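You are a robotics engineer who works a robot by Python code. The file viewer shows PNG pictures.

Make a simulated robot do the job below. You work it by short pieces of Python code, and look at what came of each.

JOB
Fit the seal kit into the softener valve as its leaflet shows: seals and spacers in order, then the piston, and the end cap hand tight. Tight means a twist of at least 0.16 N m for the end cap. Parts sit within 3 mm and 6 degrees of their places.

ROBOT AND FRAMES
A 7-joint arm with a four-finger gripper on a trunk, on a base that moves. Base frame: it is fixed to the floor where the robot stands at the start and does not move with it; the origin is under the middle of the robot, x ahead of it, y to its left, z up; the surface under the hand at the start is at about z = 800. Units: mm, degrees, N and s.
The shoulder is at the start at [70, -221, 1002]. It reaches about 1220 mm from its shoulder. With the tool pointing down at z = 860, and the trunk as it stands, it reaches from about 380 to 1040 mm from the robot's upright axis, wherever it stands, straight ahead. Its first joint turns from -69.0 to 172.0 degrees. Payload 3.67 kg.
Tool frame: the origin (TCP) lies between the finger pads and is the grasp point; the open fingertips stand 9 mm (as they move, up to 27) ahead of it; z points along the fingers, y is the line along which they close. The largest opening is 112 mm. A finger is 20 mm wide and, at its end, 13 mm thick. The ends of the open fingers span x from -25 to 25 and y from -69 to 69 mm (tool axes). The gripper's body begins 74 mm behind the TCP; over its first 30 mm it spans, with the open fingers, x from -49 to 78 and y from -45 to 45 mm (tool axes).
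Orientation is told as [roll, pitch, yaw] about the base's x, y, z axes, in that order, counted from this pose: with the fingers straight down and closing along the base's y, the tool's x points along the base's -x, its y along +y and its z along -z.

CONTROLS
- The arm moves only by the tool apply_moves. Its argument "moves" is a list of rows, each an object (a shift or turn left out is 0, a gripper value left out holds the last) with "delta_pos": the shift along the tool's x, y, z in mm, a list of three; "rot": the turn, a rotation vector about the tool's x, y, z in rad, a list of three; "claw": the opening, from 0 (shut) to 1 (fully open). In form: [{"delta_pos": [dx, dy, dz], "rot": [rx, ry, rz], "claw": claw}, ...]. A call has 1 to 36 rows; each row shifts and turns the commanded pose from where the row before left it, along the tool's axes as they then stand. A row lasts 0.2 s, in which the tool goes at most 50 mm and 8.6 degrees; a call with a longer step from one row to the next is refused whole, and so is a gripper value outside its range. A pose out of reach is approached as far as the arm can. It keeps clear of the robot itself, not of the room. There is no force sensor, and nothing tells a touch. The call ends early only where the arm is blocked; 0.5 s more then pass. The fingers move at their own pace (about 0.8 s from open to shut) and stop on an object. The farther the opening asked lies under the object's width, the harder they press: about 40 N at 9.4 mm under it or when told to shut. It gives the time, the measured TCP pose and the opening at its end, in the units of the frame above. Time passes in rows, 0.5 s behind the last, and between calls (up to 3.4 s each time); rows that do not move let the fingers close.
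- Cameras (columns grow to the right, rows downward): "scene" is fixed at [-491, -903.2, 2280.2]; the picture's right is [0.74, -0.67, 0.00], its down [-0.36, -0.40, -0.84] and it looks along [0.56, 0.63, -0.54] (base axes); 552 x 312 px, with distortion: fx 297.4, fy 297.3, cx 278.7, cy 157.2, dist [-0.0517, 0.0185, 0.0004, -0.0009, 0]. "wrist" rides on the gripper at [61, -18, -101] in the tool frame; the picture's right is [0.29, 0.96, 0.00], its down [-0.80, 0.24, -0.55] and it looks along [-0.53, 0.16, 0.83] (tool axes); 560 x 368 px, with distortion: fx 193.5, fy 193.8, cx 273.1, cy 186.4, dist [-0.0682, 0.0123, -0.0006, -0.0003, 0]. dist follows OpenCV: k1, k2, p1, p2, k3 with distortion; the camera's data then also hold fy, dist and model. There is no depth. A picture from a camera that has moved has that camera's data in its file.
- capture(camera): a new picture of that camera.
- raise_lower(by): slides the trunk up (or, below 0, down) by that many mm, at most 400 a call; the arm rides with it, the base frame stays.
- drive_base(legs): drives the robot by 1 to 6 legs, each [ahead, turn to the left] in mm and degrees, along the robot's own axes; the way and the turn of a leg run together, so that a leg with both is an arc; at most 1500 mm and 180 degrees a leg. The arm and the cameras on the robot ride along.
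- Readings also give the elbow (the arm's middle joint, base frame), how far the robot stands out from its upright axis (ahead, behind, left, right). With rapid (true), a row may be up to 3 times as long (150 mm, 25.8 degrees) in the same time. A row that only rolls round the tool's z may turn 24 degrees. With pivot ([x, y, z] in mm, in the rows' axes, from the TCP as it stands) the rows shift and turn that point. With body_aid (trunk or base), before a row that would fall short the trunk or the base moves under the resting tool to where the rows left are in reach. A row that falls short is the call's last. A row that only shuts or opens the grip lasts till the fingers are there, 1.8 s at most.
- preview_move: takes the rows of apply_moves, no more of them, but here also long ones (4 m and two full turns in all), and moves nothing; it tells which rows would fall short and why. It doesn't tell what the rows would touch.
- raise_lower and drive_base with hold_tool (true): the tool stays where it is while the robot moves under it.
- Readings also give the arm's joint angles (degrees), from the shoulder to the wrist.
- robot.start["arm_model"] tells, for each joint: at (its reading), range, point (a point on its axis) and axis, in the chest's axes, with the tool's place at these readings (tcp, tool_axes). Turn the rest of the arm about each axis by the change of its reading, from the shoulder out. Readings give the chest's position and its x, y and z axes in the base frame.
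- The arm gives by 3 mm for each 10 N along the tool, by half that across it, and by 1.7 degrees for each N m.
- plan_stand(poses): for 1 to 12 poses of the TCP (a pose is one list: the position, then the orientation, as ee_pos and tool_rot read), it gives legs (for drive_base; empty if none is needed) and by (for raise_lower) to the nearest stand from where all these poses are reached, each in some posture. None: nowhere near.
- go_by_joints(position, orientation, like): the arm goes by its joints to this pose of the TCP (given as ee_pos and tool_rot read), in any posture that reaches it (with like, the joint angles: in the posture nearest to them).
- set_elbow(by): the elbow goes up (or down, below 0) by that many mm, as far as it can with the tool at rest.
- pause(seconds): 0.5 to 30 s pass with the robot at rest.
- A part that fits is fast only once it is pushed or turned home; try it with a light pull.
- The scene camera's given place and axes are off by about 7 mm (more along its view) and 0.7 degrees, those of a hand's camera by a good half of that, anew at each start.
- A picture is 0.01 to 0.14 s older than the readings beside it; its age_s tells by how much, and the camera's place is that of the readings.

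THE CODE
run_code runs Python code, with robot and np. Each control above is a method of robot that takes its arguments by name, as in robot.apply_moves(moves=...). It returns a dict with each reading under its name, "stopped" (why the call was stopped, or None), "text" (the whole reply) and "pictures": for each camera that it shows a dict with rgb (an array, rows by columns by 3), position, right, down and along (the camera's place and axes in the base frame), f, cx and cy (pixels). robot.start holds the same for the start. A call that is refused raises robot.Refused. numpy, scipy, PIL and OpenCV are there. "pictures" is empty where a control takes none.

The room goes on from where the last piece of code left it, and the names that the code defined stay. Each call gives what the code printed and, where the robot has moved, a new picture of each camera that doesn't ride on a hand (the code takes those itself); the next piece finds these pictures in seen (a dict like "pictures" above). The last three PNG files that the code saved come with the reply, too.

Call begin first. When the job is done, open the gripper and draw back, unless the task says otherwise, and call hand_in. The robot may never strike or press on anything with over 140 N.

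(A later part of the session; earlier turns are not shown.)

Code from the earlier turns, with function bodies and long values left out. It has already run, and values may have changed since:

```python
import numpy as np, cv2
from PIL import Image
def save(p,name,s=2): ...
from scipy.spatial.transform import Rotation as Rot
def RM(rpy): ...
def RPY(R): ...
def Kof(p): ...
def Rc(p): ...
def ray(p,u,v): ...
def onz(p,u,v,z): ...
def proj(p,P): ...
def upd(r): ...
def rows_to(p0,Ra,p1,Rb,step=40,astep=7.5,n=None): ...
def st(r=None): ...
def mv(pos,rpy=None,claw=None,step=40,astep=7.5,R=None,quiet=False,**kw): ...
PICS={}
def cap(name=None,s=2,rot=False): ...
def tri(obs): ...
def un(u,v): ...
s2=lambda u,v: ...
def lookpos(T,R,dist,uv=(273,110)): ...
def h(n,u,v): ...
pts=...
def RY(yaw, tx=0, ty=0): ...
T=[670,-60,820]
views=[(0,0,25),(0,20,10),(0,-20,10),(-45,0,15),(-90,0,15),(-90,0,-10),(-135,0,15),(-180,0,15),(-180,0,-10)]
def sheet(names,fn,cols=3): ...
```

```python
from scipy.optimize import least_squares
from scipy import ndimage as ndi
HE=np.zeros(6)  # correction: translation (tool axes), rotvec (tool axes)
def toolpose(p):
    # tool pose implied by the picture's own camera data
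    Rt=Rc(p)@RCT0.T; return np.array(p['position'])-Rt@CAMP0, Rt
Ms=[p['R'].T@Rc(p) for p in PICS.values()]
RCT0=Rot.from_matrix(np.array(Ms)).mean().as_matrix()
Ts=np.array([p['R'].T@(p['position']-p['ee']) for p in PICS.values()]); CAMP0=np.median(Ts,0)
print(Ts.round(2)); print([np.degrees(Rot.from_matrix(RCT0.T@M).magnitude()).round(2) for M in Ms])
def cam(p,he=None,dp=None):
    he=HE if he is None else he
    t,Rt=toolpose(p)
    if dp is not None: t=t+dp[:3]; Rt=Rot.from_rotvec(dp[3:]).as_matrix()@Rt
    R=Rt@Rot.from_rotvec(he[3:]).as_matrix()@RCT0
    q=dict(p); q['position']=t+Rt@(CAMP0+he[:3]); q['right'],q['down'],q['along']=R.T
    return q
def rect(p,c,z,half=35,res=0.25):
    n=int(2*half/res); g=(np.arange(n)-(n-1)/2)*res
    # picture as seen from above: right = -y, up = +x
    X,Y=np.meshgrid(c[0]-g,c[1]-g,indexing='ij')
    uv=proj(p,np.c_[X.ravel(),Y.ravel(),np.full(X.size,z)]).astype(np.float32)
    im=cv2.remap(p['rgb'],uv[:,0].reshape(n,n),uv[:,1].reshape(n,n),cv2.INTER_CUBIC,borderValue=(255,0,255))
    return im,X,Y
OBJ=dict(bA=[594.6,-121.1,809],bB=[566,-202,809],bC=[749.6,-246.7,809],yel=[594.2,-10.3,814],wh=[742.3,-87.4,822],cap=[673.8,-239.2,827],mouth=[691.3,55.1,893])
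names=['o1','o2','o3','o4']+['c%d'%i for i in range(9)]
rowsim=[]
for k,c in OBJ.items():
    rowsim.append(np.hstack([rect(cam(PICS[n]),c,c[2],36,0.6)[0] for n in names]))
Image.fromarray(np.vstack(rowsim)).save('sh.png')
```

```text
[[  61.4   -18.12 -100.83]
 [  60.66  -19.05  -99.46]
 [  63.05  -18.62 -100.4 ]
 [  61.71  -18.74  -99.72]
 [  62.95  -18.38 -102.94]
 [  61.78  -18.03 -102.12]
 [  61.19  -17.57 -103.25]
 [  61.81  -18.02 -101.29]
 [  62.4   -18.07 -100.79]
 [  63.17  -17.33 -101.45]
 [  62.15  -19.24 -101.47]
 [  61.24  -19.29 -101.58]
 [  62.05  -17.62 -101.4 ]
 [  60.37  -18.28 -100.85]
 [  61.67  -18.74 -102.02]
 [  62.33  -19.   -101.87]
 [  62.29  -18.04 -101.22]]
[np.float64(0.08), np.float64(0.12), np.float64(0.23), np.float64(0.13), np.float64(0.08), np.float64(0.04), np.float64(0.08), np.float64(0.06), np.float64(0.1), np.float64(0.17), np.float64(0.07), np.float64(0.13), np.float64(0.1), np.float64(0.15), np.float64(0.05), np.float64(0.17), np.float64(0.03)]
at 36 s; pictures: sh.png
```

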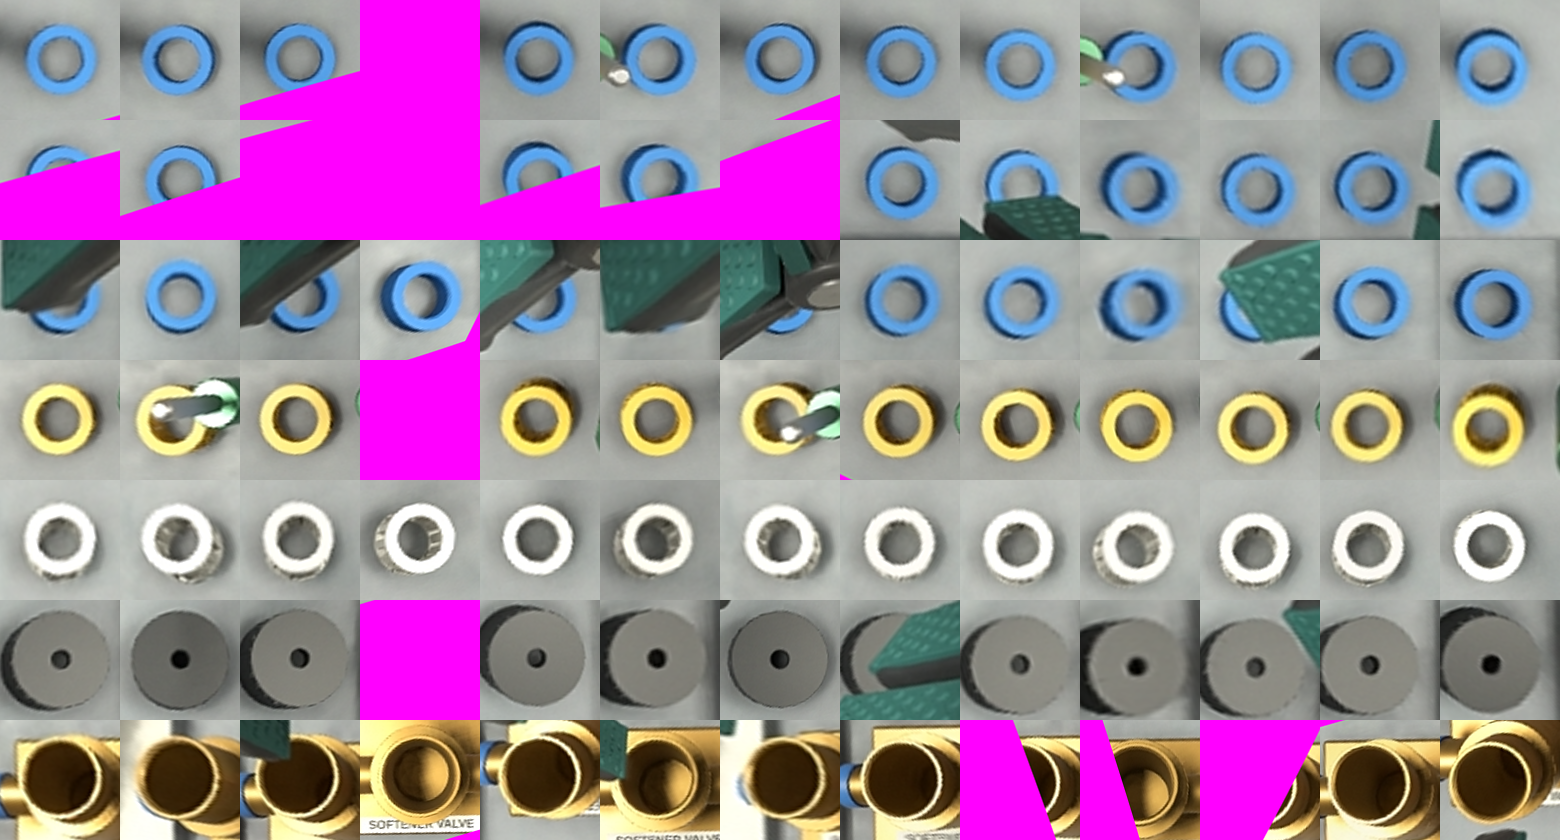

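```python
r=robot.capture(camera='wrist'); print(r['text'][:400]); pp=r['pictures']['wrist']
print(RM(r['tool_rot']).T@(pp['position']-np.array(r['ee_pos'])) if 'ee_pos' in r else r.keys())
def sample(p,P,f):
    uv=proj(p,P.reshape(-1,3))
    return ndi.map_coordinates(f,[uv[:,1],uv[:,0]],order=1,mode='nearest').reshape(P.shape[:-1]), ((uv[:,0]>1)&(uv[:,0]<558)&(uv[:,1]>1)&(uv[:,1]<366)).reshape(P.shape[:-1])
def edgefit(p,f,c,r0,sign,w=4,na=72,iters=3,amask=None,ax=None):
    # circle in a horizontal plane; sign=-1: f falls outward
    c=np.array(c,float); a=np.linspace(0,2*np.pi,na,endpoint=False)
    if amask is not None: a=a[amask(a)]
    for it in range(iters):
        rr=np.linspace(r0-w,r0+w,81)
        P=np.stack([c[0]+np.cos(a)[:,None]*rr,c[1]+np.sin(a)[:,None]*rr,np.full((len(a),81),c[2])],-1)
        v,ok=sample(p,P,f); g=sign*ndi.gaussian_filter1d(v,5,axis=1,order=1,mode='nearest')
        j=g.argmax(1); gm=g.max(1)
        gg=np.clip(g-0.5*gm[:,None],0,None)*(abs(np.arange(81)[None]-j[:,None])<15)
        re=(gg*rr).sum(1)/(gg.sum(1)+1e-9)
        good=ok.all(1)&(gm>0.3*np.median(gm))&(j>2)&(j<78)
        if good.sum()<12: return None
        x=c[0]+np.cos(a)*re;y=c[1]+np.sin(a)*re
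        s=least_squares(lambda q:np.hypot(x[good]-q[0],y[good]-q[1])-q[2],[c[0],c[1],r0],loss='cauchy',f_scale=0.3)
        c[:2]=s.x[:2]; r0=s.x[2]; w=max(2.5,w*0.7)
    return c,r0,np.sqrt(np.mean(s.fun**2)),good.mean()
def chan(p,k):
    im=p['rgb'].astype(float);R_,G_,B_=im[...,0],im[...,1],im[...,2]
    if k[0]=='b': return np.clip((B_-R_)/(B_+R_+20)*400,0,110)
    if k=='yel': return np.clip(R_+G_-1.5*B_,0,999)
    return im.mean(2)
use=dict(bA=[0,1,2,4,6,7,8,10,11,12],bB=[7,9,10,11,12],bC=[1,3,7,8,9,11,12],yel=[0,2,4,5,7,8,9,10,11,12],wh=list(range(13)),cap=[0,1,2,4,5,6,8,9,10,11,12])
OBJ['yel'][2]=819
obs=[]
for k,ids in use.items():
    for i in ids:
        p=cam(PICS[names[i]])
        if k=='cap':
            im,X,Y=rect(p,OBJ[k],OBJ[k][2],12,0.25); g=im.astype(float).mean(2); m=g<(g.min()+np.median(g))/2
            o=edgefit(p,chan(p,k),[X[m].mean(),Y[m].mean(),OBJ[k][2]],5.5,1,w=3)
        else: o=edgefit(p,chan(p,k),OBJ[k],21,-1,w=7,iters=4)
        print(k,names[i],o[0].round(1),np.round(o[1:],2))
        obs.append((k,names[i],proj(p,o[0])[0]))
```

```text
taken
dict_keys(['stopped', 'text', 'taken', 'pictures'])
bA o1 [ 595.  -121.7  809. ] [21.57  0.3   1.  ]
bA o2 [ 594.7 -120.1  809. ] [21.96  0.48  1.  ]
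bA o3 [ 595. -121.  809.] [21.81  0.25  0.71]
bA c0 [ 595.2 -120.   809. ] [22.14  0.45  1.  ]
bA c2 [ 595.1 -121.2  809. ] [21.68  0.25  1.  ]
bA c3 [ 593.4 -121.7  809. ] [21.77  0.25  1.  ]
bA c4 [ 591.5 -121.1  809. ] [21.75  0.33  1.  ]
bA c6 [ 589.7 -118.6  809. ] [21.75  0.3   1.  ]
bA c7 [ 590.7 -115.   809. ] [22.06  0.42  1.  ]
bA c8 [ 589.9 -115.7  809. ] [22.74  0.73  1.  ]
bB c3 [ 563.9 -203.3  809. ] [22.11  0.44  1.  ]
bB c5 [ 560.4 -201.6  809. ] [23.26  1.19  1.  ]
bB c6 [ 559.8 -200.8  809. ] [22.37  0.56  1.  ]
bB c7 [ 561.2 -197.7  809. ] [22.25  0.62  1.  ]
bB c8 [ 560.3 -198.2  809. ] [22.97  0.84  1.  ]
bC o2 [ 751.5 -247.2  809. ] [21.92  0.32  1.  ]
bC o4 [ 751.8 -248.2  809. ] [23.16  1.19  1.  ]
bC c3 [ 749.5 -248.2  809. ] [22.27  0.65  1.  ]
bC c4 [ 748.3 -247.9  809. ] [22.56  0.7   1.  ]
bC c5 [ 746.1 -247.7  809. ] [23.04  1.22  1.  ]
bC c7 [ 747.9 -242.2  809. ] [22.27  0.77  1.  ]
bC c8 [ 746.8 -243.2  809. ] [22.42  0.86  1.  ]
yel o1 [594.9 -10.  819. ] [20.77  0.24  1.  ]
yel o3 [595.2  -8.8 819. ] [20.7   0.19  1.  ]
yel c0 [596.4  -9.  819. ] [20.51  0.25  1.  ]
yel c1 [594.9  -7.6 819. ] [20.6   0.42  1.  ]
yel c3 [594.  -10.5 819. ] [20.39  0.2   1.  ]
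yel c4 [591.9  -9.5 819. ] [20.54  0.2   1.  ]
yel c5 [591.3  -7.6 819. ] [20.55  0.53  1.  ]
yel c6 [589.9  -7.1 819. ] [20.51  0.21  1.  ]
yel c7 [591.2  -3.  819. ] [20.6   0.22  1.  ]
yel c8 [591.5  -3.8 819. ] [20.7   0.31  1.  ]
wh o1 [742.8 -87.5 822. ] [21.21  0.33  1.  ]
wh o2 [742.9 -85.7 822. ] [20.98  0.35  1.  ]
wh o3 [743.8 -86.4 822. ] [21.09  0.47  1.  ]
wh o4 [743.2 -87.4 822. ] [20.82  0.19  1.  ]
wh c0 [742.4 -86.1 822. ] [20.7   0.24  1.  ]
wh c1 [743.1 -85.9 822. ] [20.79  0.29  1.  ]
wh c2 [742.2 -87.2 822. ] [20.81  0.46  1.  ]
wh c3 [740.6 -87.2 822. ] [20.82  0.43  1.  ]
wh c4 [739.4 -86.4 822. ] [20.91  0.33  1.  ]
wh c5 [738.4 -86.  822. ] [20.97  0.32  1.  ]
wh c6 [737.5 -84.2 822. ] [20.79  0.36  1.  ]
wh c7 [739.  -80.7 822. ] [20.82  0.29  1.  ]
wh c8 [738.5 -81.2 822. ] [20.98  0.36  1.  ]
cap o1 [ 674.  -239.6  827. ] [5.8  0.23 1.  ]
cap o2 [ 674.1 -239.4  827. ] [5.62 0.16 1.  ]
cap o3 [ 674.8 -239.1  827. ] [5.83 0.15 1.  ]
cap c0 [ 674.9 -237.2  827. ] [5.71 0.18 1.  ]
cap c1 [ 674.7 -237.4  827. ] [5.67 0.35 1.  ]
cap c2 [ 674.2 -239.2  827. ] [5.78 0.09 1.  ]
cap c4 [ 671.2 -239.4  827. ] [5.78 0.25 1.  ]
cap c5 [ 669.7 -237.4  827. ] [5.38 0.34 1.  ]
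cap c6 [ 669.2 -236.4  827. ] [5.83 0.3  1.  ]
cap c7 [ 670.6 -233.1  827. ] [5.73 0.22 1.  ]
cap c8 [ 671.1 -233.9  827. ] [5.66 0.26 1.  ]
at 36 s; pictures: none, as the robot has not moved
```

```python
def bundle(obs,OBJ,sp=0.6,sr=0.1,spx=0.3):
    ks=sorted({o[0] for o in obs}); ns=sorted({o[1] for o in obs})
    def res(x):
        he=x[:6]; P={k:x[6+3*i:9+3*i] for i,k in enumerate(ks)}; D=x[6+3*len(ks):].reshape(-1,6)
        cs={n:cam(PICS[n],he,D[i]) for i,n in enumerate(ns)}
        e=[(proj(cs[n],P[k])[0]-uv)/spx for k,n,uv in obs]
        return np.r_[np.ravel(e),(D[:,:3]/sp).ravel(),(D[:,3:]/np.radians(sr)).ravel(),he[:3]/3,he[3:]/np.radians(0.4)]
    x0=np.r_[HE,np.ravel([OBJ[k] for k in ks]),np.zeros(6*len(ns))]
    s=least_squares(res,x0,x_scale='jac',loss='soft_l1')
    C=np.linalg.inv(s.jac.T@s.jac); sd=np.sqrt(np.diag(C))
    print('he',s.x[:3].round(2),np.degrees(s.x[3:6]).round(2),'sd',sd[:3].round(2),np.degrees(sd[3:6]).round(2))
    print('px rms',np.sqrt(np.mean(s.fun[:2*len(obs)]**2))*spx)
    for i,k in enumerate(ks): print(k,s.x[6+3*i:9+3*i].round(1),sd[6+3*i:9+3*i].round(2))
    D=s.x[6+3*len(ks):].reshape(-1,6); print('pose dev',D[:,:3].std(0).round(2),np.degrees(D[:,3:].std(0)).round(2))
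    return s.x[:6],{k:s.x[6+3*i:9+3*i] for i,k in enumerate(ks)},{n:D[i] for i,n in enumerate(ns)}
HE,O2,DP=bundle(obs,OBJ)
```

```text
he [1.4  3.18 1.35] [0.1  0.11 0.17] sd [0.72 0.62 1.35] [0.1  0.13 0.19]
px rms 0.08552645180079498
bA [ 593.  -117.9  808.9] [0.47 0.46 1.21]
bB [ 562.9 -200.1  807.8] [0.88 1.02 1.8 ]
bC [ 748.6 -244.7  809. ] [0.75 0.85 1.27]
cap [ 672.2 -236.9  824.5] [0.63 0.72 1.15]
wh [740.5 -84.1 821.7] [0.36 0.37 1.06]
yel [593.2  -6.1 816.3] [0.49 0.46 1.18]
pose dev [0.29 0.33 0.32] [0.02 0.02 0.04]
at 36 s; pictures: none, as the robot has not moved
```

```python
V=np.array([689.5,58,892.])
def settle(t=0.6): return upd(robot.pause(seconds=t))
for i,(yw,tx,ty,uv,d) in enumerate([(-180,0,0,(273,130),175),(-135,0,0,(273,65),150),(-90,0,0,(273,130),175),(-45,0,0,(273,65),150),(0,0,0,(273,130),175),(0,0,20,(273,110),165)]):
    R=RY(yw,tx,ty); P=lookpos(V,R,d,uv); print(P.round())
    assert P[2]>925
    r=mv(P,R=R,quiet=True); settle(); st(); PICS['v%d'%i]=cap()
    if r['stopped']: break
sheet(['v%d'%i for i in range(6)],'sh.png')
Image.fromarray(np.vstack([np.hstack([rect(cam(PICS['v%d'%i]),V,892,40,0.16)[0] for i in rr]) for rr in([0,1,2],[3,4,5])])).save('sh2.png')
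```

```text
[679.  55. 958.]
t 38.1 pos [679.7, 53.2, 956.9] rot [0.2, 0.1, -180.0] w 112.1 q [142.1, 9.3, 43.7, 101.2, 143.1, 60.0, 54.2] elbow [410.3, -279.7, 1393.1] stopped None
[661.   6. 941.]
t 40.9 pos [661.1, 7.7, 942.6] rot [0.1, 0.0, -134.9] w 112.1 q [137.0, 19.6, 50.5, 107.2, 130.6, 64.1, 16.9] elbow [428.1, -370.8, 1351.7] stopped None
[692.  47. 958.]
t 43.2 pos [690.4, 46.7, 958.2] rot [-0.1, -0.1, -90.1] w 112.1 q [129.3, 19.1, 60.3, 100.0, 125.6, 72.4, -24.7] elbow [471.1, -360.3, 1307.1] stopped None
[742.  30. 941.]
t 45.6 pos [741.9, 28.6, 939.4] rot [0.1, 0.4, -44.8] w 112.1 q [121.3, 21.4, 65.8, 94.2, 119.0, 77.5, -71.8] elbow [504.1, -378.6, 1248.6] stopped None
[700.  61. 958.]
t 47.7 pos [701.2, 62.5, 957.5] rot [-0.2, -0.1, -0.1] w 112.1 q [118.8, 21.1, 73.3, 97.7, 115.9, 81.9, -109.2] elbow [509.9, -374.0, 1232.1] stopped None
[736.  66. 939.]
t 49.4 pos [735.7, 65.7, 939.0] rot [0.1, 20.0, 0.0] w 112.1 q [111.4, 16.5, 74.6, 81.1, 129.1, 94.6, -119.3] elbow [545.8, -335.5, 1176.9] stopped None
at 49 s; pictures: scene, sh.png, sh2.png
```

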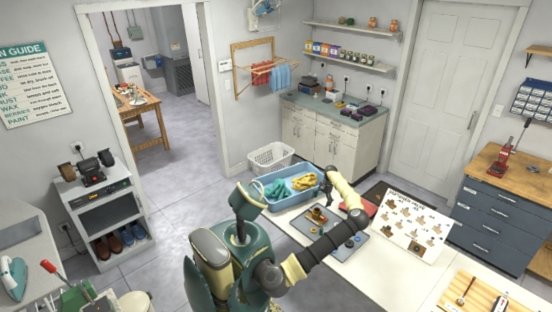

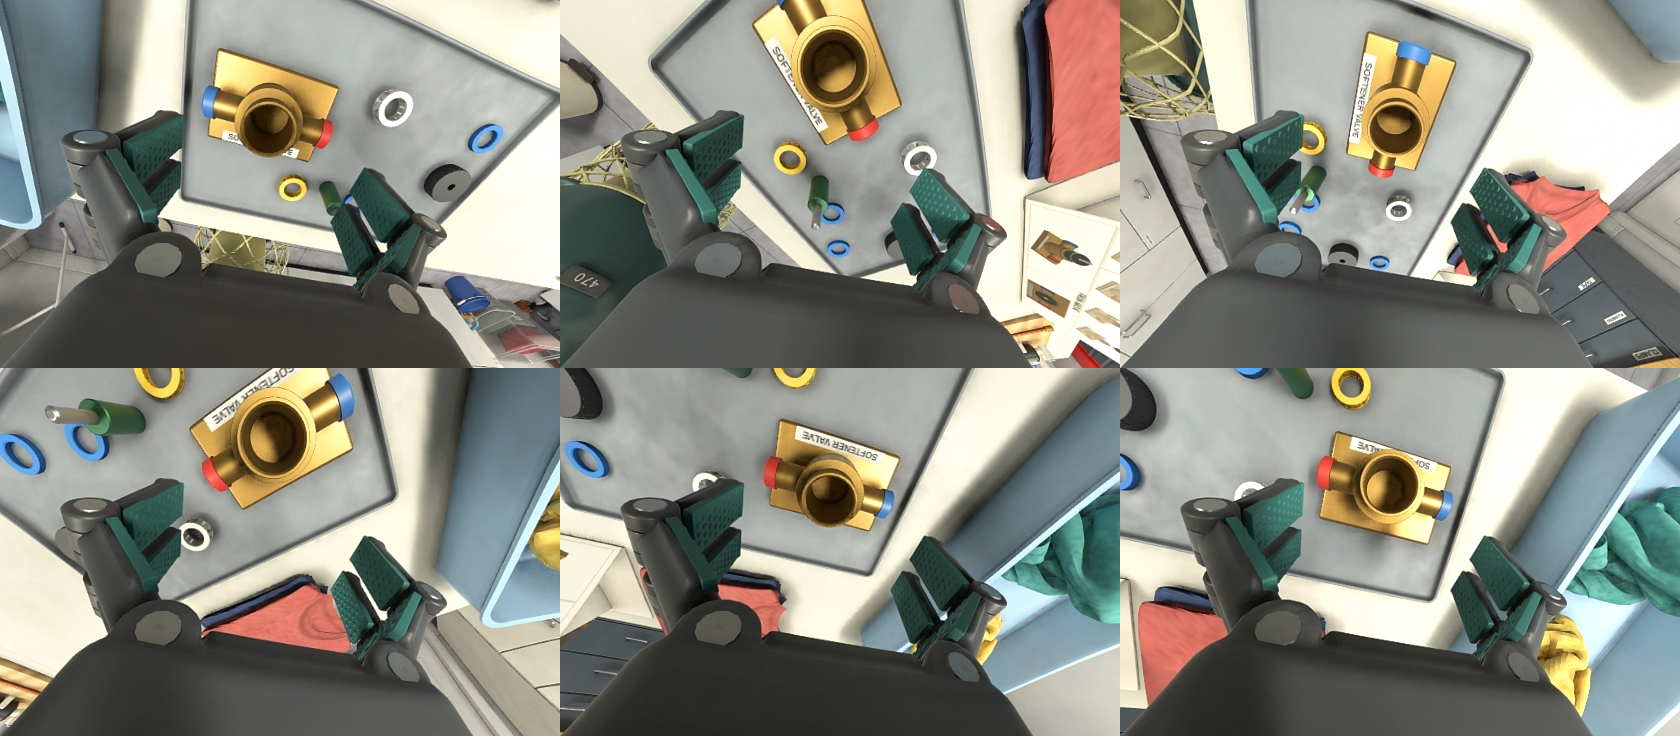

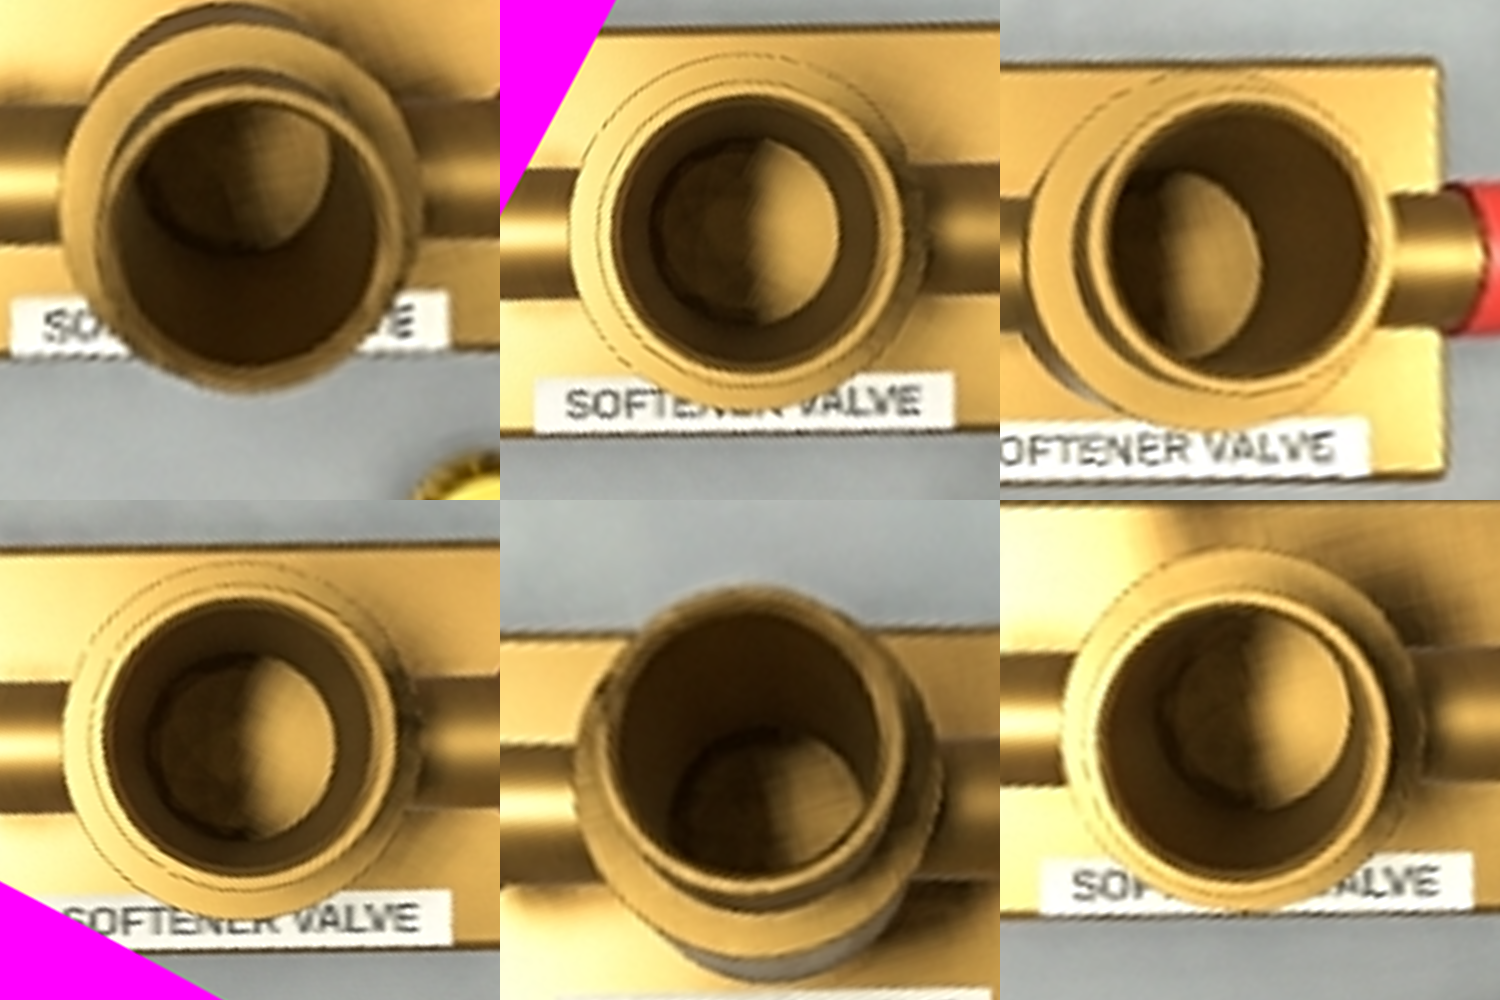

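```python
obs2=list(obs)
for n in ['v%d'%i for i in range(6)]+['o1','o4','c0','c3','c7','c8']:
    p=cam(PICS[n]); f=np.log(p['rgb'].astype(float).mean(2)+10)
    o=edgefit(p,f,[690.5,58.5,892],21.5,1,w=3,iters=3)
    print(n,o[0].round(1),np.round(o[1:],2))
    if n[0]=='v' or n in('o4','c3','c7','c8'): obs2.append(('mouth',n,proj(p,o[0])[0]))
for k,ns in dict(wh=['v0','v2'],yel=['v0','v1'],cap=['v0'],bC=['v0'],bA=['v4']).items():
    for n in ns:
        p=cam(PICS[n])
        o=edgefit(p,chan(p,k),O2[k],5.5,1,w=3) if k=='cap' else edgefit(p,chan(p,k),O2[k],21,-1,w=4,iters=4)
        print(k,n,o[0].round(1),np.round(o[1:],2))
        if k[0]!='b': obs2.append((k,n,proj(p,o[0])[0]))
O2['mouth']=np.array([690.5,58.5,892])
HE,O3,DP=bundle(obs2,O2,sp=0.5,sr=0.07,spx=0.25)
```

```text
v0 [692.3  58.3 892. ] [21.35  0.4   1.  ]
v1 [692.   57.9 892. ] [22.32  0.67  1.  ]
v2 [691.  59. 892.] [22.12  0.9   1.  ]
v3 [691.4  59.2 892. ] [22.39  0.64  1.  ]
v4 [690.   58.4 892. ] [21.44  0.45  1.  ]
v5 [690.6  60.1 892. ] [22.34  0.39  1.  ]
o1 [690.8  57.3 892. ] [21.43  0.63  1.  ]
o4 [691.7  58.3 892. ] [22.36  0.38  1.  ]
c0 [691.6  58.3 892. ] [21.8   0.84  1.  ]
c3 [691.9  58.  892. ] [21.93  0.35  1.  ]
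c7 [691.2  58.5 892. ] [21.28  0.96  1.  ]
c8 [692.4  57.3 892. ] [21.03  0.74  1.  ]
wh v0 [740.  -84.8 821.7] [20.73  0.23  1.  ]
wh v2 [739.5 -83.8 821.7] [20.97  0.37  1.  ]
yel v0 [592.2  -6.5 816.3] [20.87  0.26  1.  ]
yel v1 [593.4  -6.5 816.3] [20.66  0.3   1.  ]
cap v0 [ 671.6 -238.3  824.5] [5.51 0.38 1.  ]
bC v0 [ 747.2 -245.4  809. ] [23.57  1.56  1.  ]
Traceback (most recent call last):
  File "code15", line 11, in <module>
    print(k,n,o[0].round(1),np.round(o[1:],2))
              ~^^^
TypeError: 'NoneType' object is not subscriptable
at 49 s; pictures: none, as the robot has not moved
```

```python
O2['mouth']=np.array([691.3,58.5,892])
HE,O3,DP=bundle(obs2,O2,sp=0.5,sr=0.07,spx=0.3)
# side views: tool tilted so the camera looks obliquely
for i,(T,yw,ty,uv,d) in enumerate([([740,-84,812],0,-15,(273,150),200),([640,-30,840],0,-20,(273,150),235),([700,-235,812],0,-15,(273,150),200)]):
    R=RY(yw,0,ty); P=lookpos(T,R,d,uv); print(P.round(),RPY(R))
```

```text
he [1.01 2.74 1.01] [0.09 0.18 0.03] sd [0.42 0.36 1.01] [0.07 0.08 0.12]
px rms 0.12469851942551095
bA [ 593.  -118.3  809. ] [0.37 0.37 1.04]
bB [ 563.  -200.5  807.7] [0.76 0.92 1.69]
bC [ 749.  -244.8  809. ] [0.56 0.66 1.07]
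cap [ 672.5 -237.1  824.7] [0.47 0.56 0.92]
mouth [691.2  58.5 890.2] [0.26 0.26 0.95]
wh [740.5 -84.1 821.8] [0.27 0.29 0.85]
yel [592.9  -6.4 816.3] [0.34 0.31 0.92]
pose dev [0.3  0.46 0.24] [0.02 0.02 0.02]
[705. -88. 889.] [  0. -15.   0.]
[575. -38. 939.] [  0. -20.   0.]
[ 665. -239.  889.] [  0. -15.   0.]
at 49 s; pictures: none, as the robot has not moved
```

```python
mv([690,0,990],[0,0,0],quiet=True)
for i,(T,yw,ty,uv,d) in enumerate([([610,-40,840],0,-25,(273,160),240),([740,-84,812],0,-20,(273,160),235),([700,-235,812],0,-20,(273,160),200)]):
    R=RY(yw,0,ty); P=lookpos(T,R,d,uv); print(P.round())
    mv([P[0],P[1],max(P[2],965)],R=R,quiet=True)
    r=mv(P,R=R,quiet=True); settle(); st(); cap('s%d'%i)
    mv([P[0],P[1],965],R=R,quiet=True)
```

```text
[526. -52. 928.]
t 53.4 pos [525.2, -51.1, 927.0] rot [-0.5, -24.9, -0.1] w 112.1 q [130.7, 36.9, 68.3, 139.1, 89.2, 73.1, -80.0] elbow [409.8, -504.4, 1275.5] stopped None
[667. -95. 903.]
t 56.9 pos [668.5, -95.3, 903.5] rot [0.2, -20.3, -0.1] w 112.1 q [123.7, 40.6, 64.6, 122.3, 90.0, 70.5, -100.6] elbow [425.0, -536.6, 1219.4] stopped None
[ 652. -242.  878.]
t 60.7 pos [652.1, -240.9, 878.6] rot [0.3, -19.8, -0.2] w 112.1 q [125.4, 58.1, 59.7, 126.8, 86.3, 71.5, -112.6] elbow [327.4, -647.9, 1159.3] stopped None
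at 62 s; pictures: scene, s0.png, s1.png, s2.png
```

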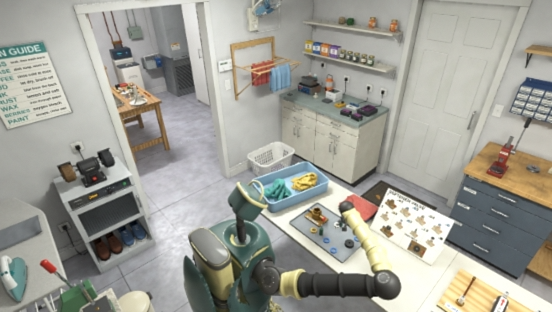

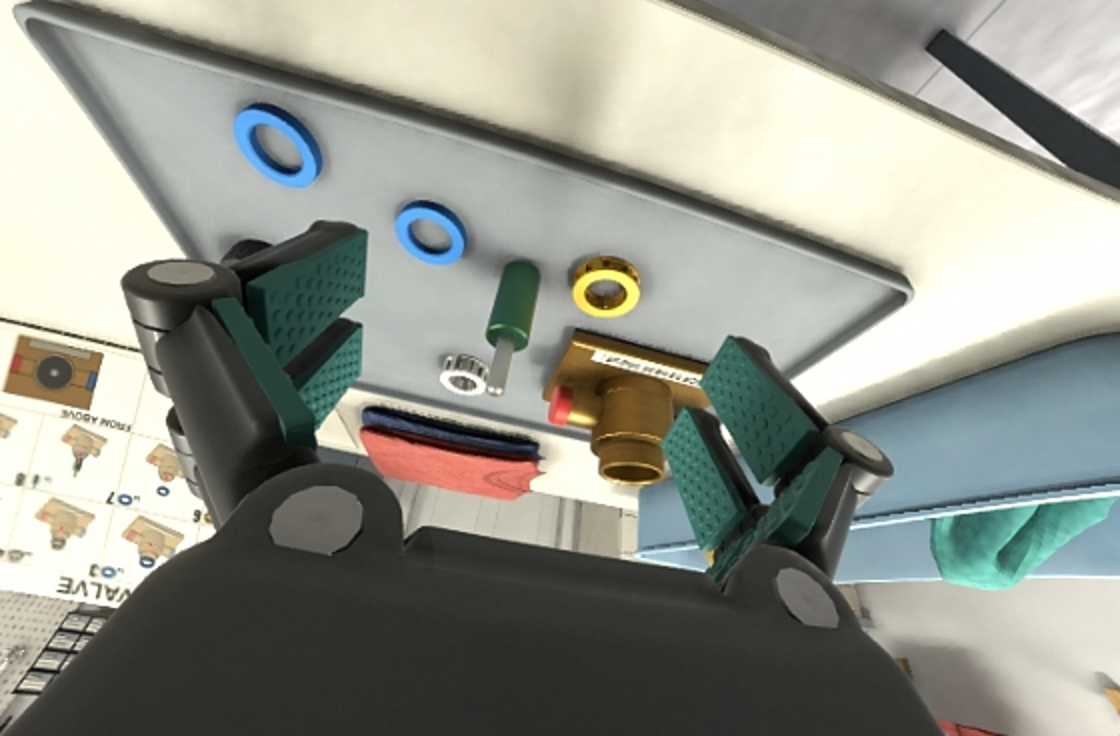

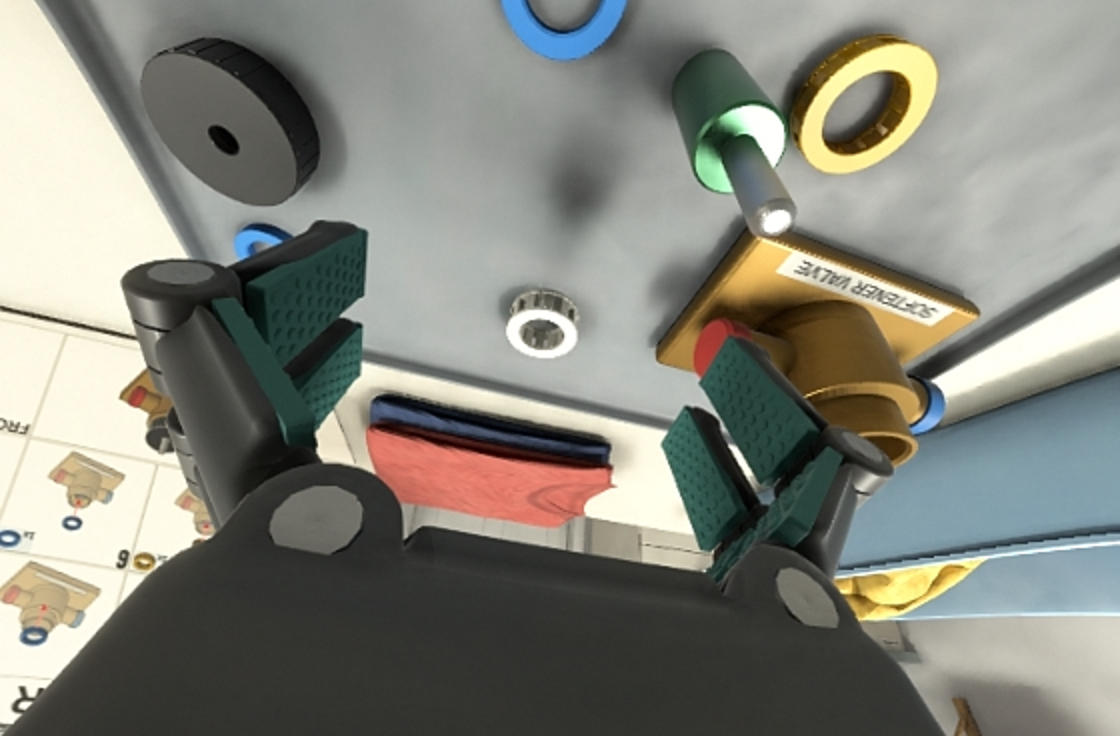

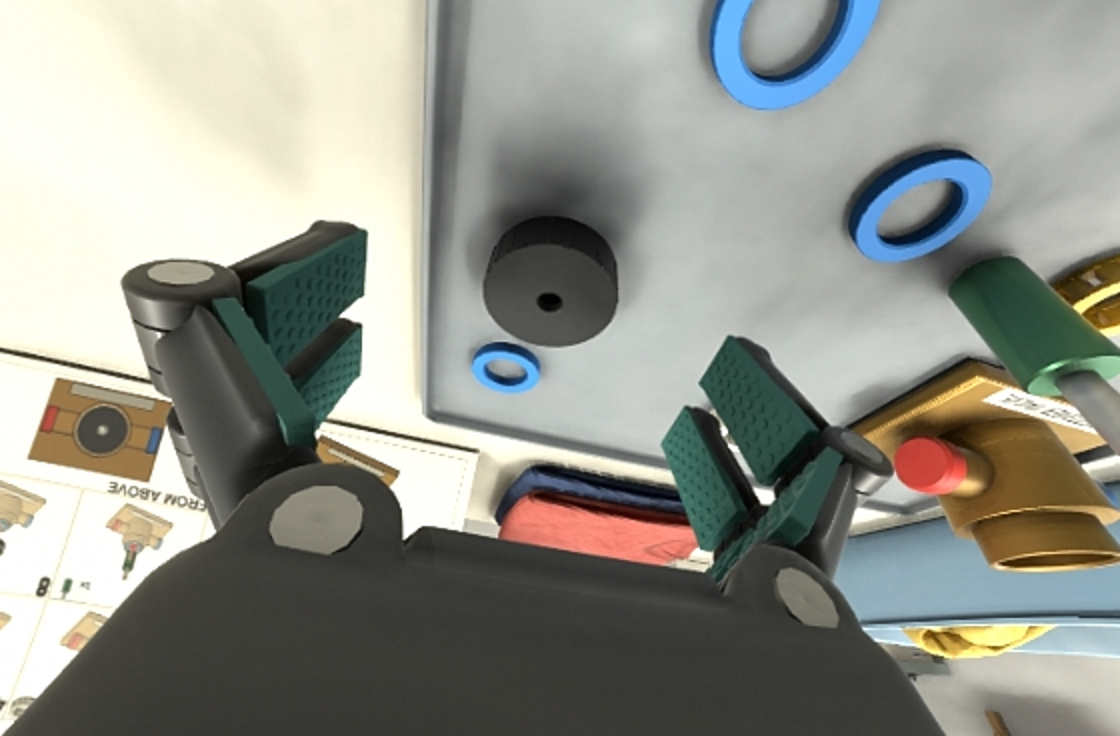

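```python
def circ(c,r,n=90):
    a=np.linspace(0,2*np.pi,n); return np.c_[c[0]+r*np.cos(a),c[1]+r*np.sin(a),np.full(n,c[2])]
def zoom(p,curves,size=500,margin=0.25,col=None,box=None,gain=1.0):
    uvs=[proj(p,c) for c in curves]
    if box is None:
        A=np.vstack(uvs); c=(A.min(0)+A.max(0))/2; hw=(A.max(0)-A.min(0)).max()/2*(1+margin)
    else: c=np.array(box[:2],float);hw=box[2]
    s=size/(2*hw); M=np.array([[s,0,size/2-s*c[0]],[0,s,size/2-s*c[1]]])
    im=cv2.warpAffine(p['rgb'],M,(size,size),flags=cv2.INTER_CUBIC)
    if gain!=1: im=(255*(im/255.)**(1/gain)).astype(np.uint8)
    cols=col or [(255,0,0),(0,255,0),(255,0,255),(0,255,255),(255,255,0),(255,255,255)]
    for i,uv in enumerate(uvs):
        for q in (uv@M[:,:2].T+M[:,2]): cv2.circle(im,(int(q[0]*16),int(q[1]*16)),16,cols[i%len(cols)],-1,cv2.LINE_AA,4)
    return im
def grid(ims,fn,cols=3):
    ims=list(ims)
    while len(ims)%cols: ims.append(ims[0]*0)
    Image.fromarray(np.vstack([np.hstack(ims[i:i+cols]) for i in range(0,len(ims),cols)])).save(fn)
def ringc(c,zb,zt,ro,ri): return [circ([c[0],c[1],zt],ro,50),circ([c[0],c[1],zt],ri,40),circ([c[0],c[1],zb],ro,50),circ([c[0],c[1],zb],ri,40)]
C=lambda n:cam(PICS[n])
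ZT=804.5
pis=tri([(C(n),(u+.5)/2-.5,(v+.5)/2-.5) for n,u,v in [('o1',577,114),('o2',855,194),('o3',595,81),('s1',775,218),('s0',495,391)]]);print(pis)
pc=pis[0]
pcur=[circ([pc[0],pc[1],ZT],12,40),circ([pc[0],pc[1],862],12,40),circ([pc[0],pc[1],862],4.5,20),circ(pc,4.5,20)]
grid([zoom(C('s0'),ringc(O3['bB'],ZT,811,20.7,13)),zoom(C('s2'),ringc(O3['bA'],ZT,811,20.7,13)),zoom(C('s2'),ringc(O3['bC'],ZT,811,20.7,13)),
zoom(C('s0'),ringc(O3['yel'],ZT,816.3,20.7,13)),zoom(C('s1'),ringc(O3['wh'],ZT,821.8,20.7,13)),zoom(C('s2'),ringc(O3['cap'],ZT,824.7,28.5,5.7),gain=1.5),
zoom(C('s0'),pcur),zoom(C('s1'),pcur),zoom(C('s2'),[circ(O3['mouth'],21.5),circ(O3['mouth'],24.5),circ(O3['mouth']-[0,0,17],24.5),circ(O3['mouth']-[0,0,17],32)])],'sh.png')
```

```text
(array([606.5372305 , -59.28616255, 893.99291123]), [array([1. , 0.1]), array([-0.9,  0.5]), array([ 0.4, -0.4]), array([-0.2, -1.4]), array([-0.8,  0.4])])
at 62 s; pictures: sh.png
```

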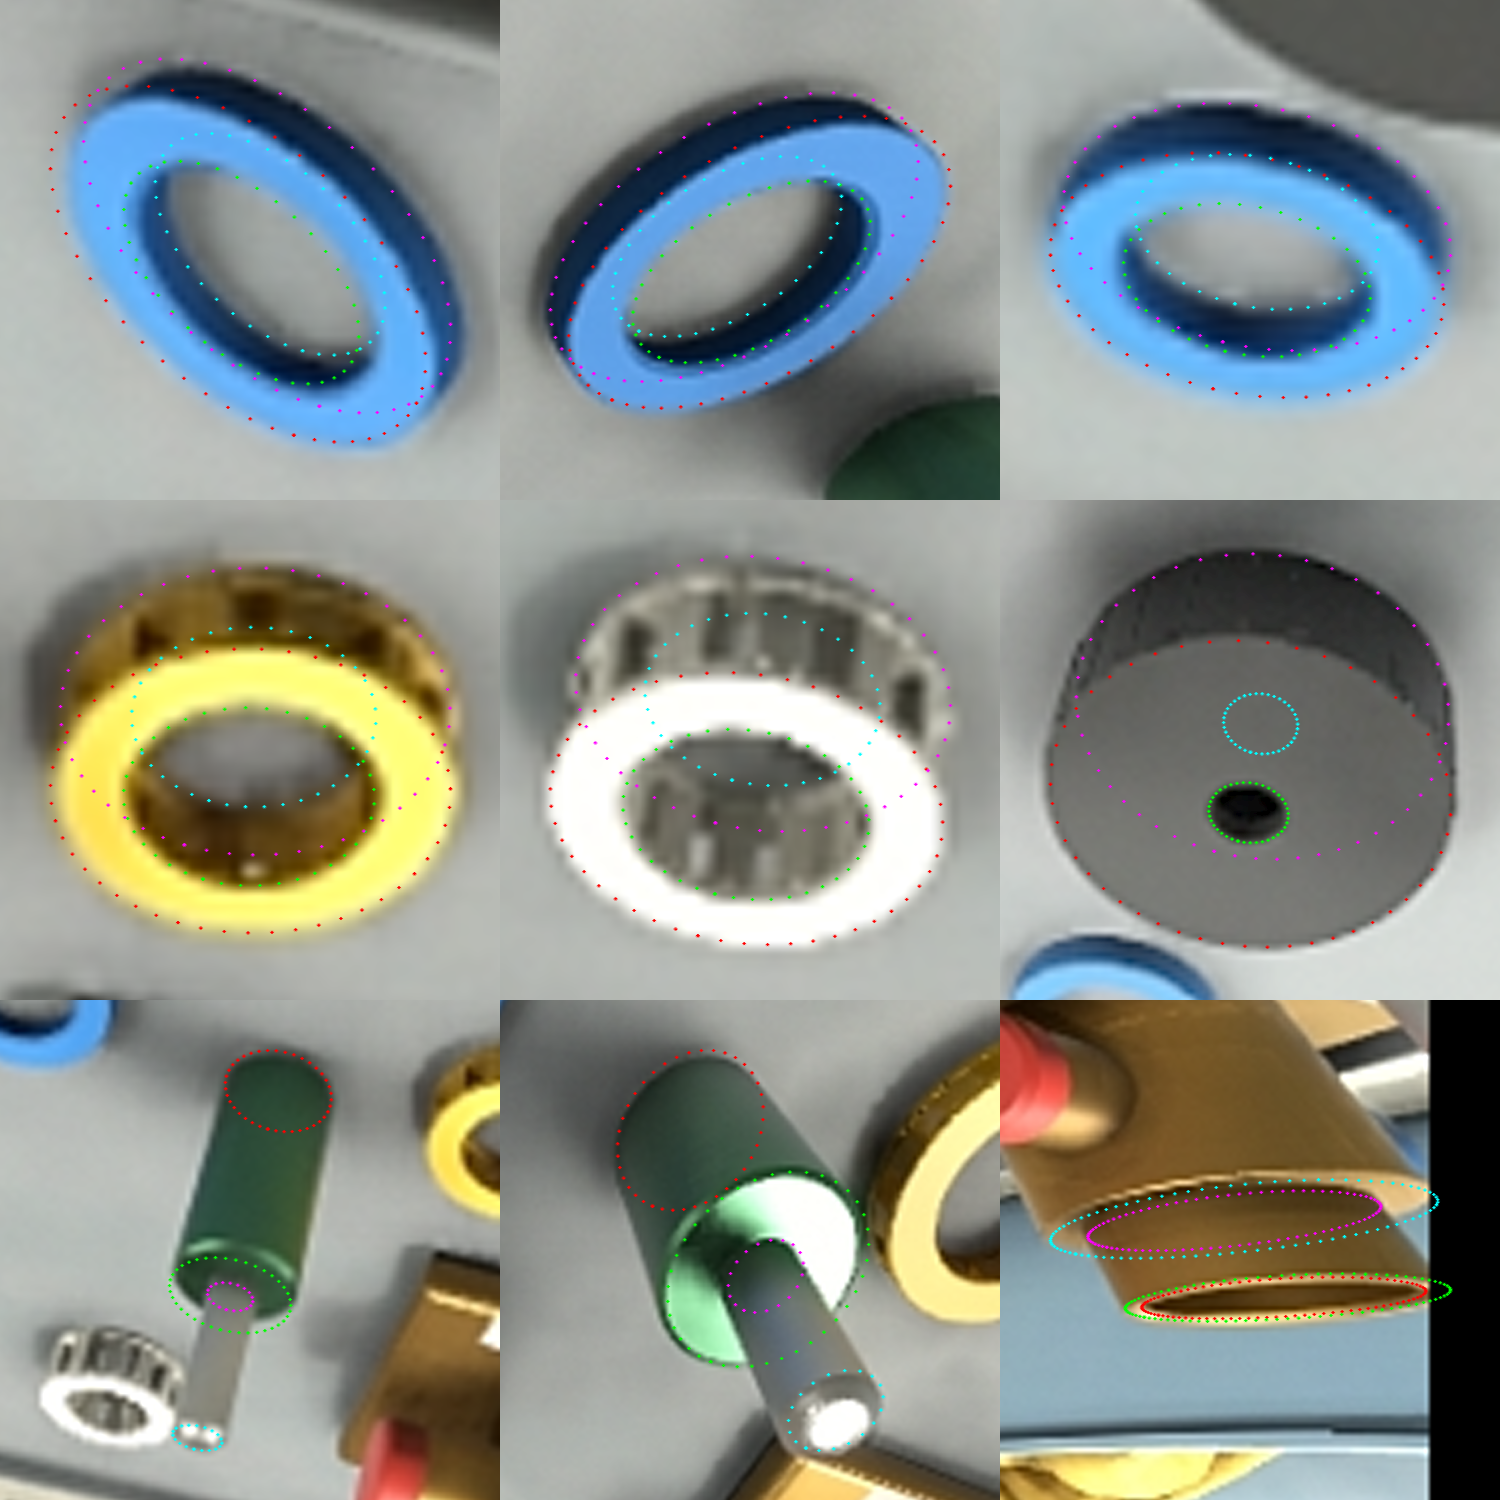

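```python
mv([650,-170,960],[0,0,0])
for i in range(4):
    r=settle(0.7); p=cap(); t,Rt=toolpose(p); print(r['ee_pos'],r['tool_rot'],t.round(2),RPY(Rt).round(2))
Z={'delta_pos':[0,0,0]}
def claw(w,n=1):
    r=upd(robot.apply_moves(moves=[{'claw':float(np.clip(w/112.,0,1))}]+[Z]*n)); return r
for w in [70,50,41,20,0]:
    r=claw(w); PICS['f%d'%w]=p=cap(); t,Rt=toolpose(p); print(w,r['width'],r['ee_pos'],r['tool_rot'],t.round(2),RPY(Rt).round(2))
grid([zoom(PICS['f%d'%w],[],size=750,box=(273,150,110)) for w in [70,41,20,0]],'sh.png',2)
```

```text
t 62.8 pos [649.6, -171.2, 961.4] rot [0.1, 0.3, -0.2] w 112.1 q [126.3, 46.0, 66.2, 113.6, 114.1, 84.0, -118.8] elbow [387.6, -572.7, 1216.9] stopped None
[650.0, -171.2, 960.9] [0.2, 0.2, -0.1] [ 649.02 -170.01  959.49] [ 0.16  0.25 -0.15]
[648.9, -170.6, 961.5] [0.2, 0.2, -0.2] [ 649.04 -170.22  959.49] [ 0.16  0.24 -0.17]
[648.9, -170.6, 961.5] [0.2, 0.2, -0.2] [ 649.04 -170.12  959.5 ] [ 0.16  0.24 -0.17]
[648.9, -170.6, 961.5] [0.2, 0.2, -0.2] [ 649.04 -170.12  959.5 ] [ 0.16  0.24 -0.17]
70 70.1 [648.7, -170.6, 960.2] [0.2, 0.2, -0.2] [ 648.61 -170.32  960.  ] [ 0.22  0.26 -0.17]
50 49.9 [648.4, -169.1, 959.6] [0.2, 0.2, -0.2] [ 648.89 -169.7   959.49] [ 0.23  0.27 -0.17]
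41 41.2 [648.5, -169.6, 959.3] [-0.1, -0.1, -0.1] [ 649.65 -170.72  960.98] [-0.14 -0.11 -0.13]
20 20.1 [648.4, -170.7, 961.3] [0.0, -0.1, -0.1] [ 648.6  -171.68  961.55] [-0.1  -0.07 -0.16]
0 0.1 [648.8, -169.6, 960.0] [0.0, -0.1, -0.1] [ 648.82 -169.5   959.38] [-0.06 -0.09 -0.15]
at 70 s; pictures: scene, sh.png
```

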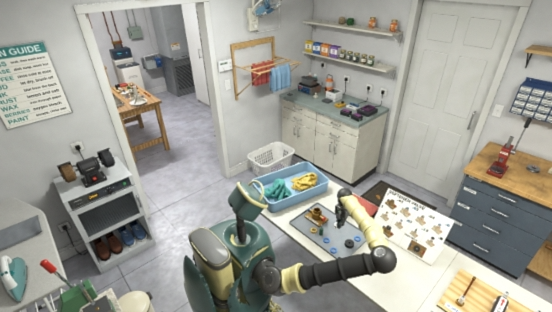

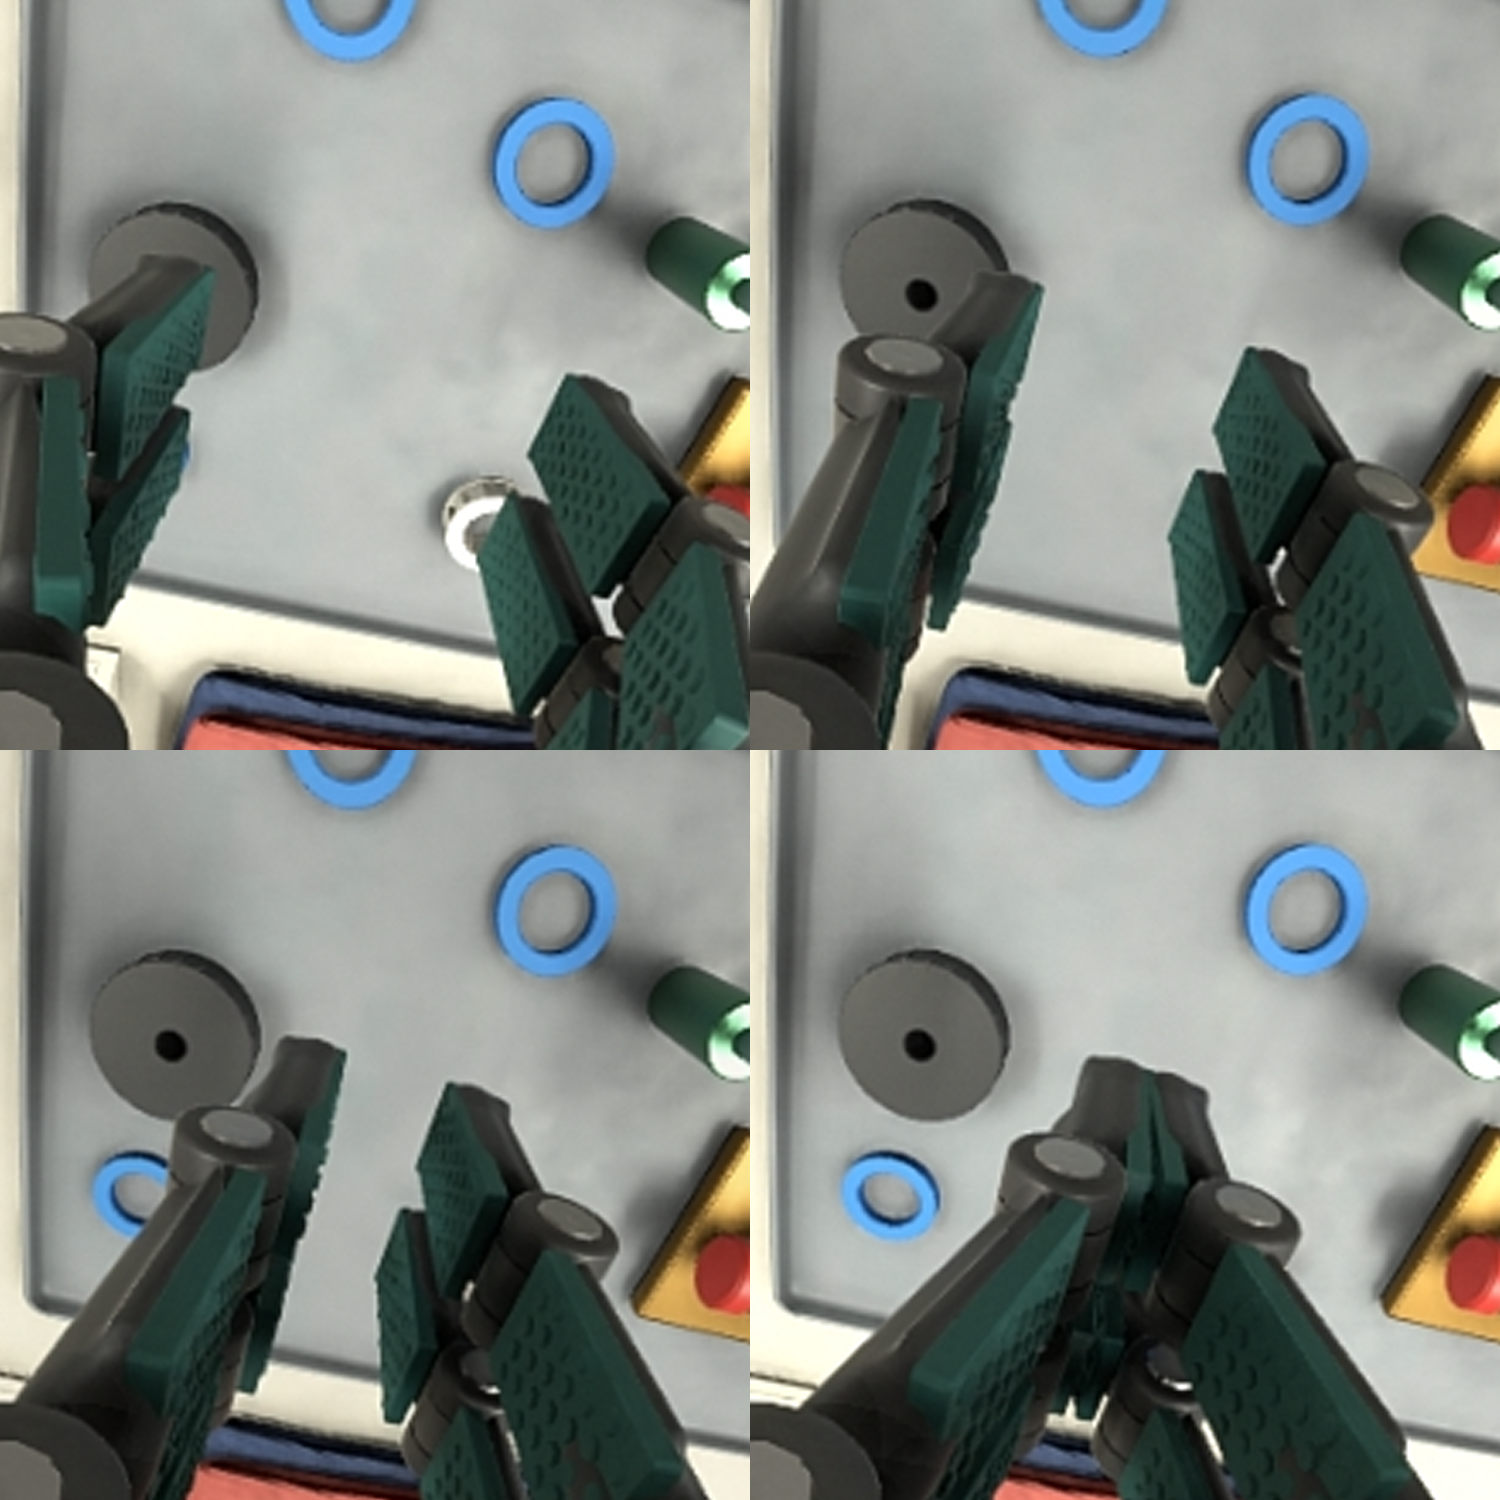

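```python
for w in [70,50,41,20,0]:
    p=C('f%d'%w); o=edgefit(p,chan(p,'b'),[593,-118.3,809],21,-1,w=4); print(w,o[0].round(2),round(o[1],2),proj(p,o[0]).round(2))
def toolcam(p):
    q=dict(p); R=Rot.from_rotvec(HE[3:]).as_matrix()@RCT0
    q['position']=CAMP0+HE[:3]; q['right'],q['down'],q['along']=R.T; return q
def zp(x,y,size=750,box=(273,150,110)): s=size/(2*box[2]); return (x-size/2)/s+box[0],(y-size/2)/s+box[1]
def onplane(q,uv,ax,val):
    d=ray(q,*uv);o=q['position'];return o+d*(val-o[ax])/d[ax]
q=toolcam(PICS['f41'])
for w,L,Rr in [(70,[(213,267)],[(568,375),(527,454),(511,493),(477,560)]),(41,[(293,286)],[(497,348),(462,428),(449,471),(418,538)]),(20,[(346,302)],[(449,333),(415,413),(403,460),(374,528)])]:
    print(w,'L by x=25',onplane(q,zp(*L[0]),0,25).round(1),'R by x=25',onplane(q,zp(*Rr[0]),0,25).round(1))
    print('   R by y',[onplane(q,zp(*u),1,w/2).round(1) for u in Rr])
```

```text
70 [ 593.53 -118.06  809.  ] 21.59 [[325.16  88.44]]
50 [ 593.49 -118.27  809.  ] 21.56 [[324.68  88.  ]]
41 [ 594.17 -118.39  809.  ] 21.72 [[326.37  87.53]]
20 [ 593.62 -119.74  809.  ] 21.68 [[325.64  87.82]]
0 [ 593.37 -117.97  809.  ] 21.55 [[325.85  87.47]]
70 L by x=25 [ 25.  -35.3  22.9] R by x=25 [25.  35.6 21. ]
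   R by y [array([25.4, 35. , 19.7]), array([ 6.2, 35. , 21. ]), array([-3.1, 35. , 19.5]), array([-22.9,  35. ,  20. ])]
41 L by x=25 [ 25.  -20.5  25.3] R by x=25 [25.  20.9 24.4]
   R by y [array([25.5, 20.5, 22.9]), array([ 6.5, 20.5, 24.1]), array([-2.4, 20.5, 20.7]), array([-22.7,  20.5,  22.7])]
20 L by x=25 [ 25.  -10.1  25. ] R by x=25 [25.  10.9 24.7]
   R by y [array([26.2, 10. , 20.7]), array([ 6.6, 10. , 24.8]), array([-2.1, 10. , 19.6]), array([-23.4,  10. ,  23.4])]
at 70 s; pictures: none, as the robot has not moved
```

```python
def mapview(n,z=810):
    im,X,Y=rect(C(n),[680,-70],z,250,0.6); im=im.copy()
    f=lambda x,y:(int((-(y+70))/0.6+im.shape[1]/2),int((-(x-680))/0.6+im.shape[0]/2))
    for x in range(500,901,50): cv2.line(im,f(x,180),f(x,-320),(255,0,0),1); cv2.putText(im,str(x),f(x,175),0,0.5,(255,0,0),1)
    for y in range(-300,151,50): cv2.line(im,f(430,y),f(930,y),(255,0,0),1); cv2.putText(im,str(y),f(440,y),0,0.5,(255,0,0),1)
    return im
grid([mapview('c3'),mapview('c7')],'sh.png',2)
```

```text
at 70 s; pictures: sh.png
```

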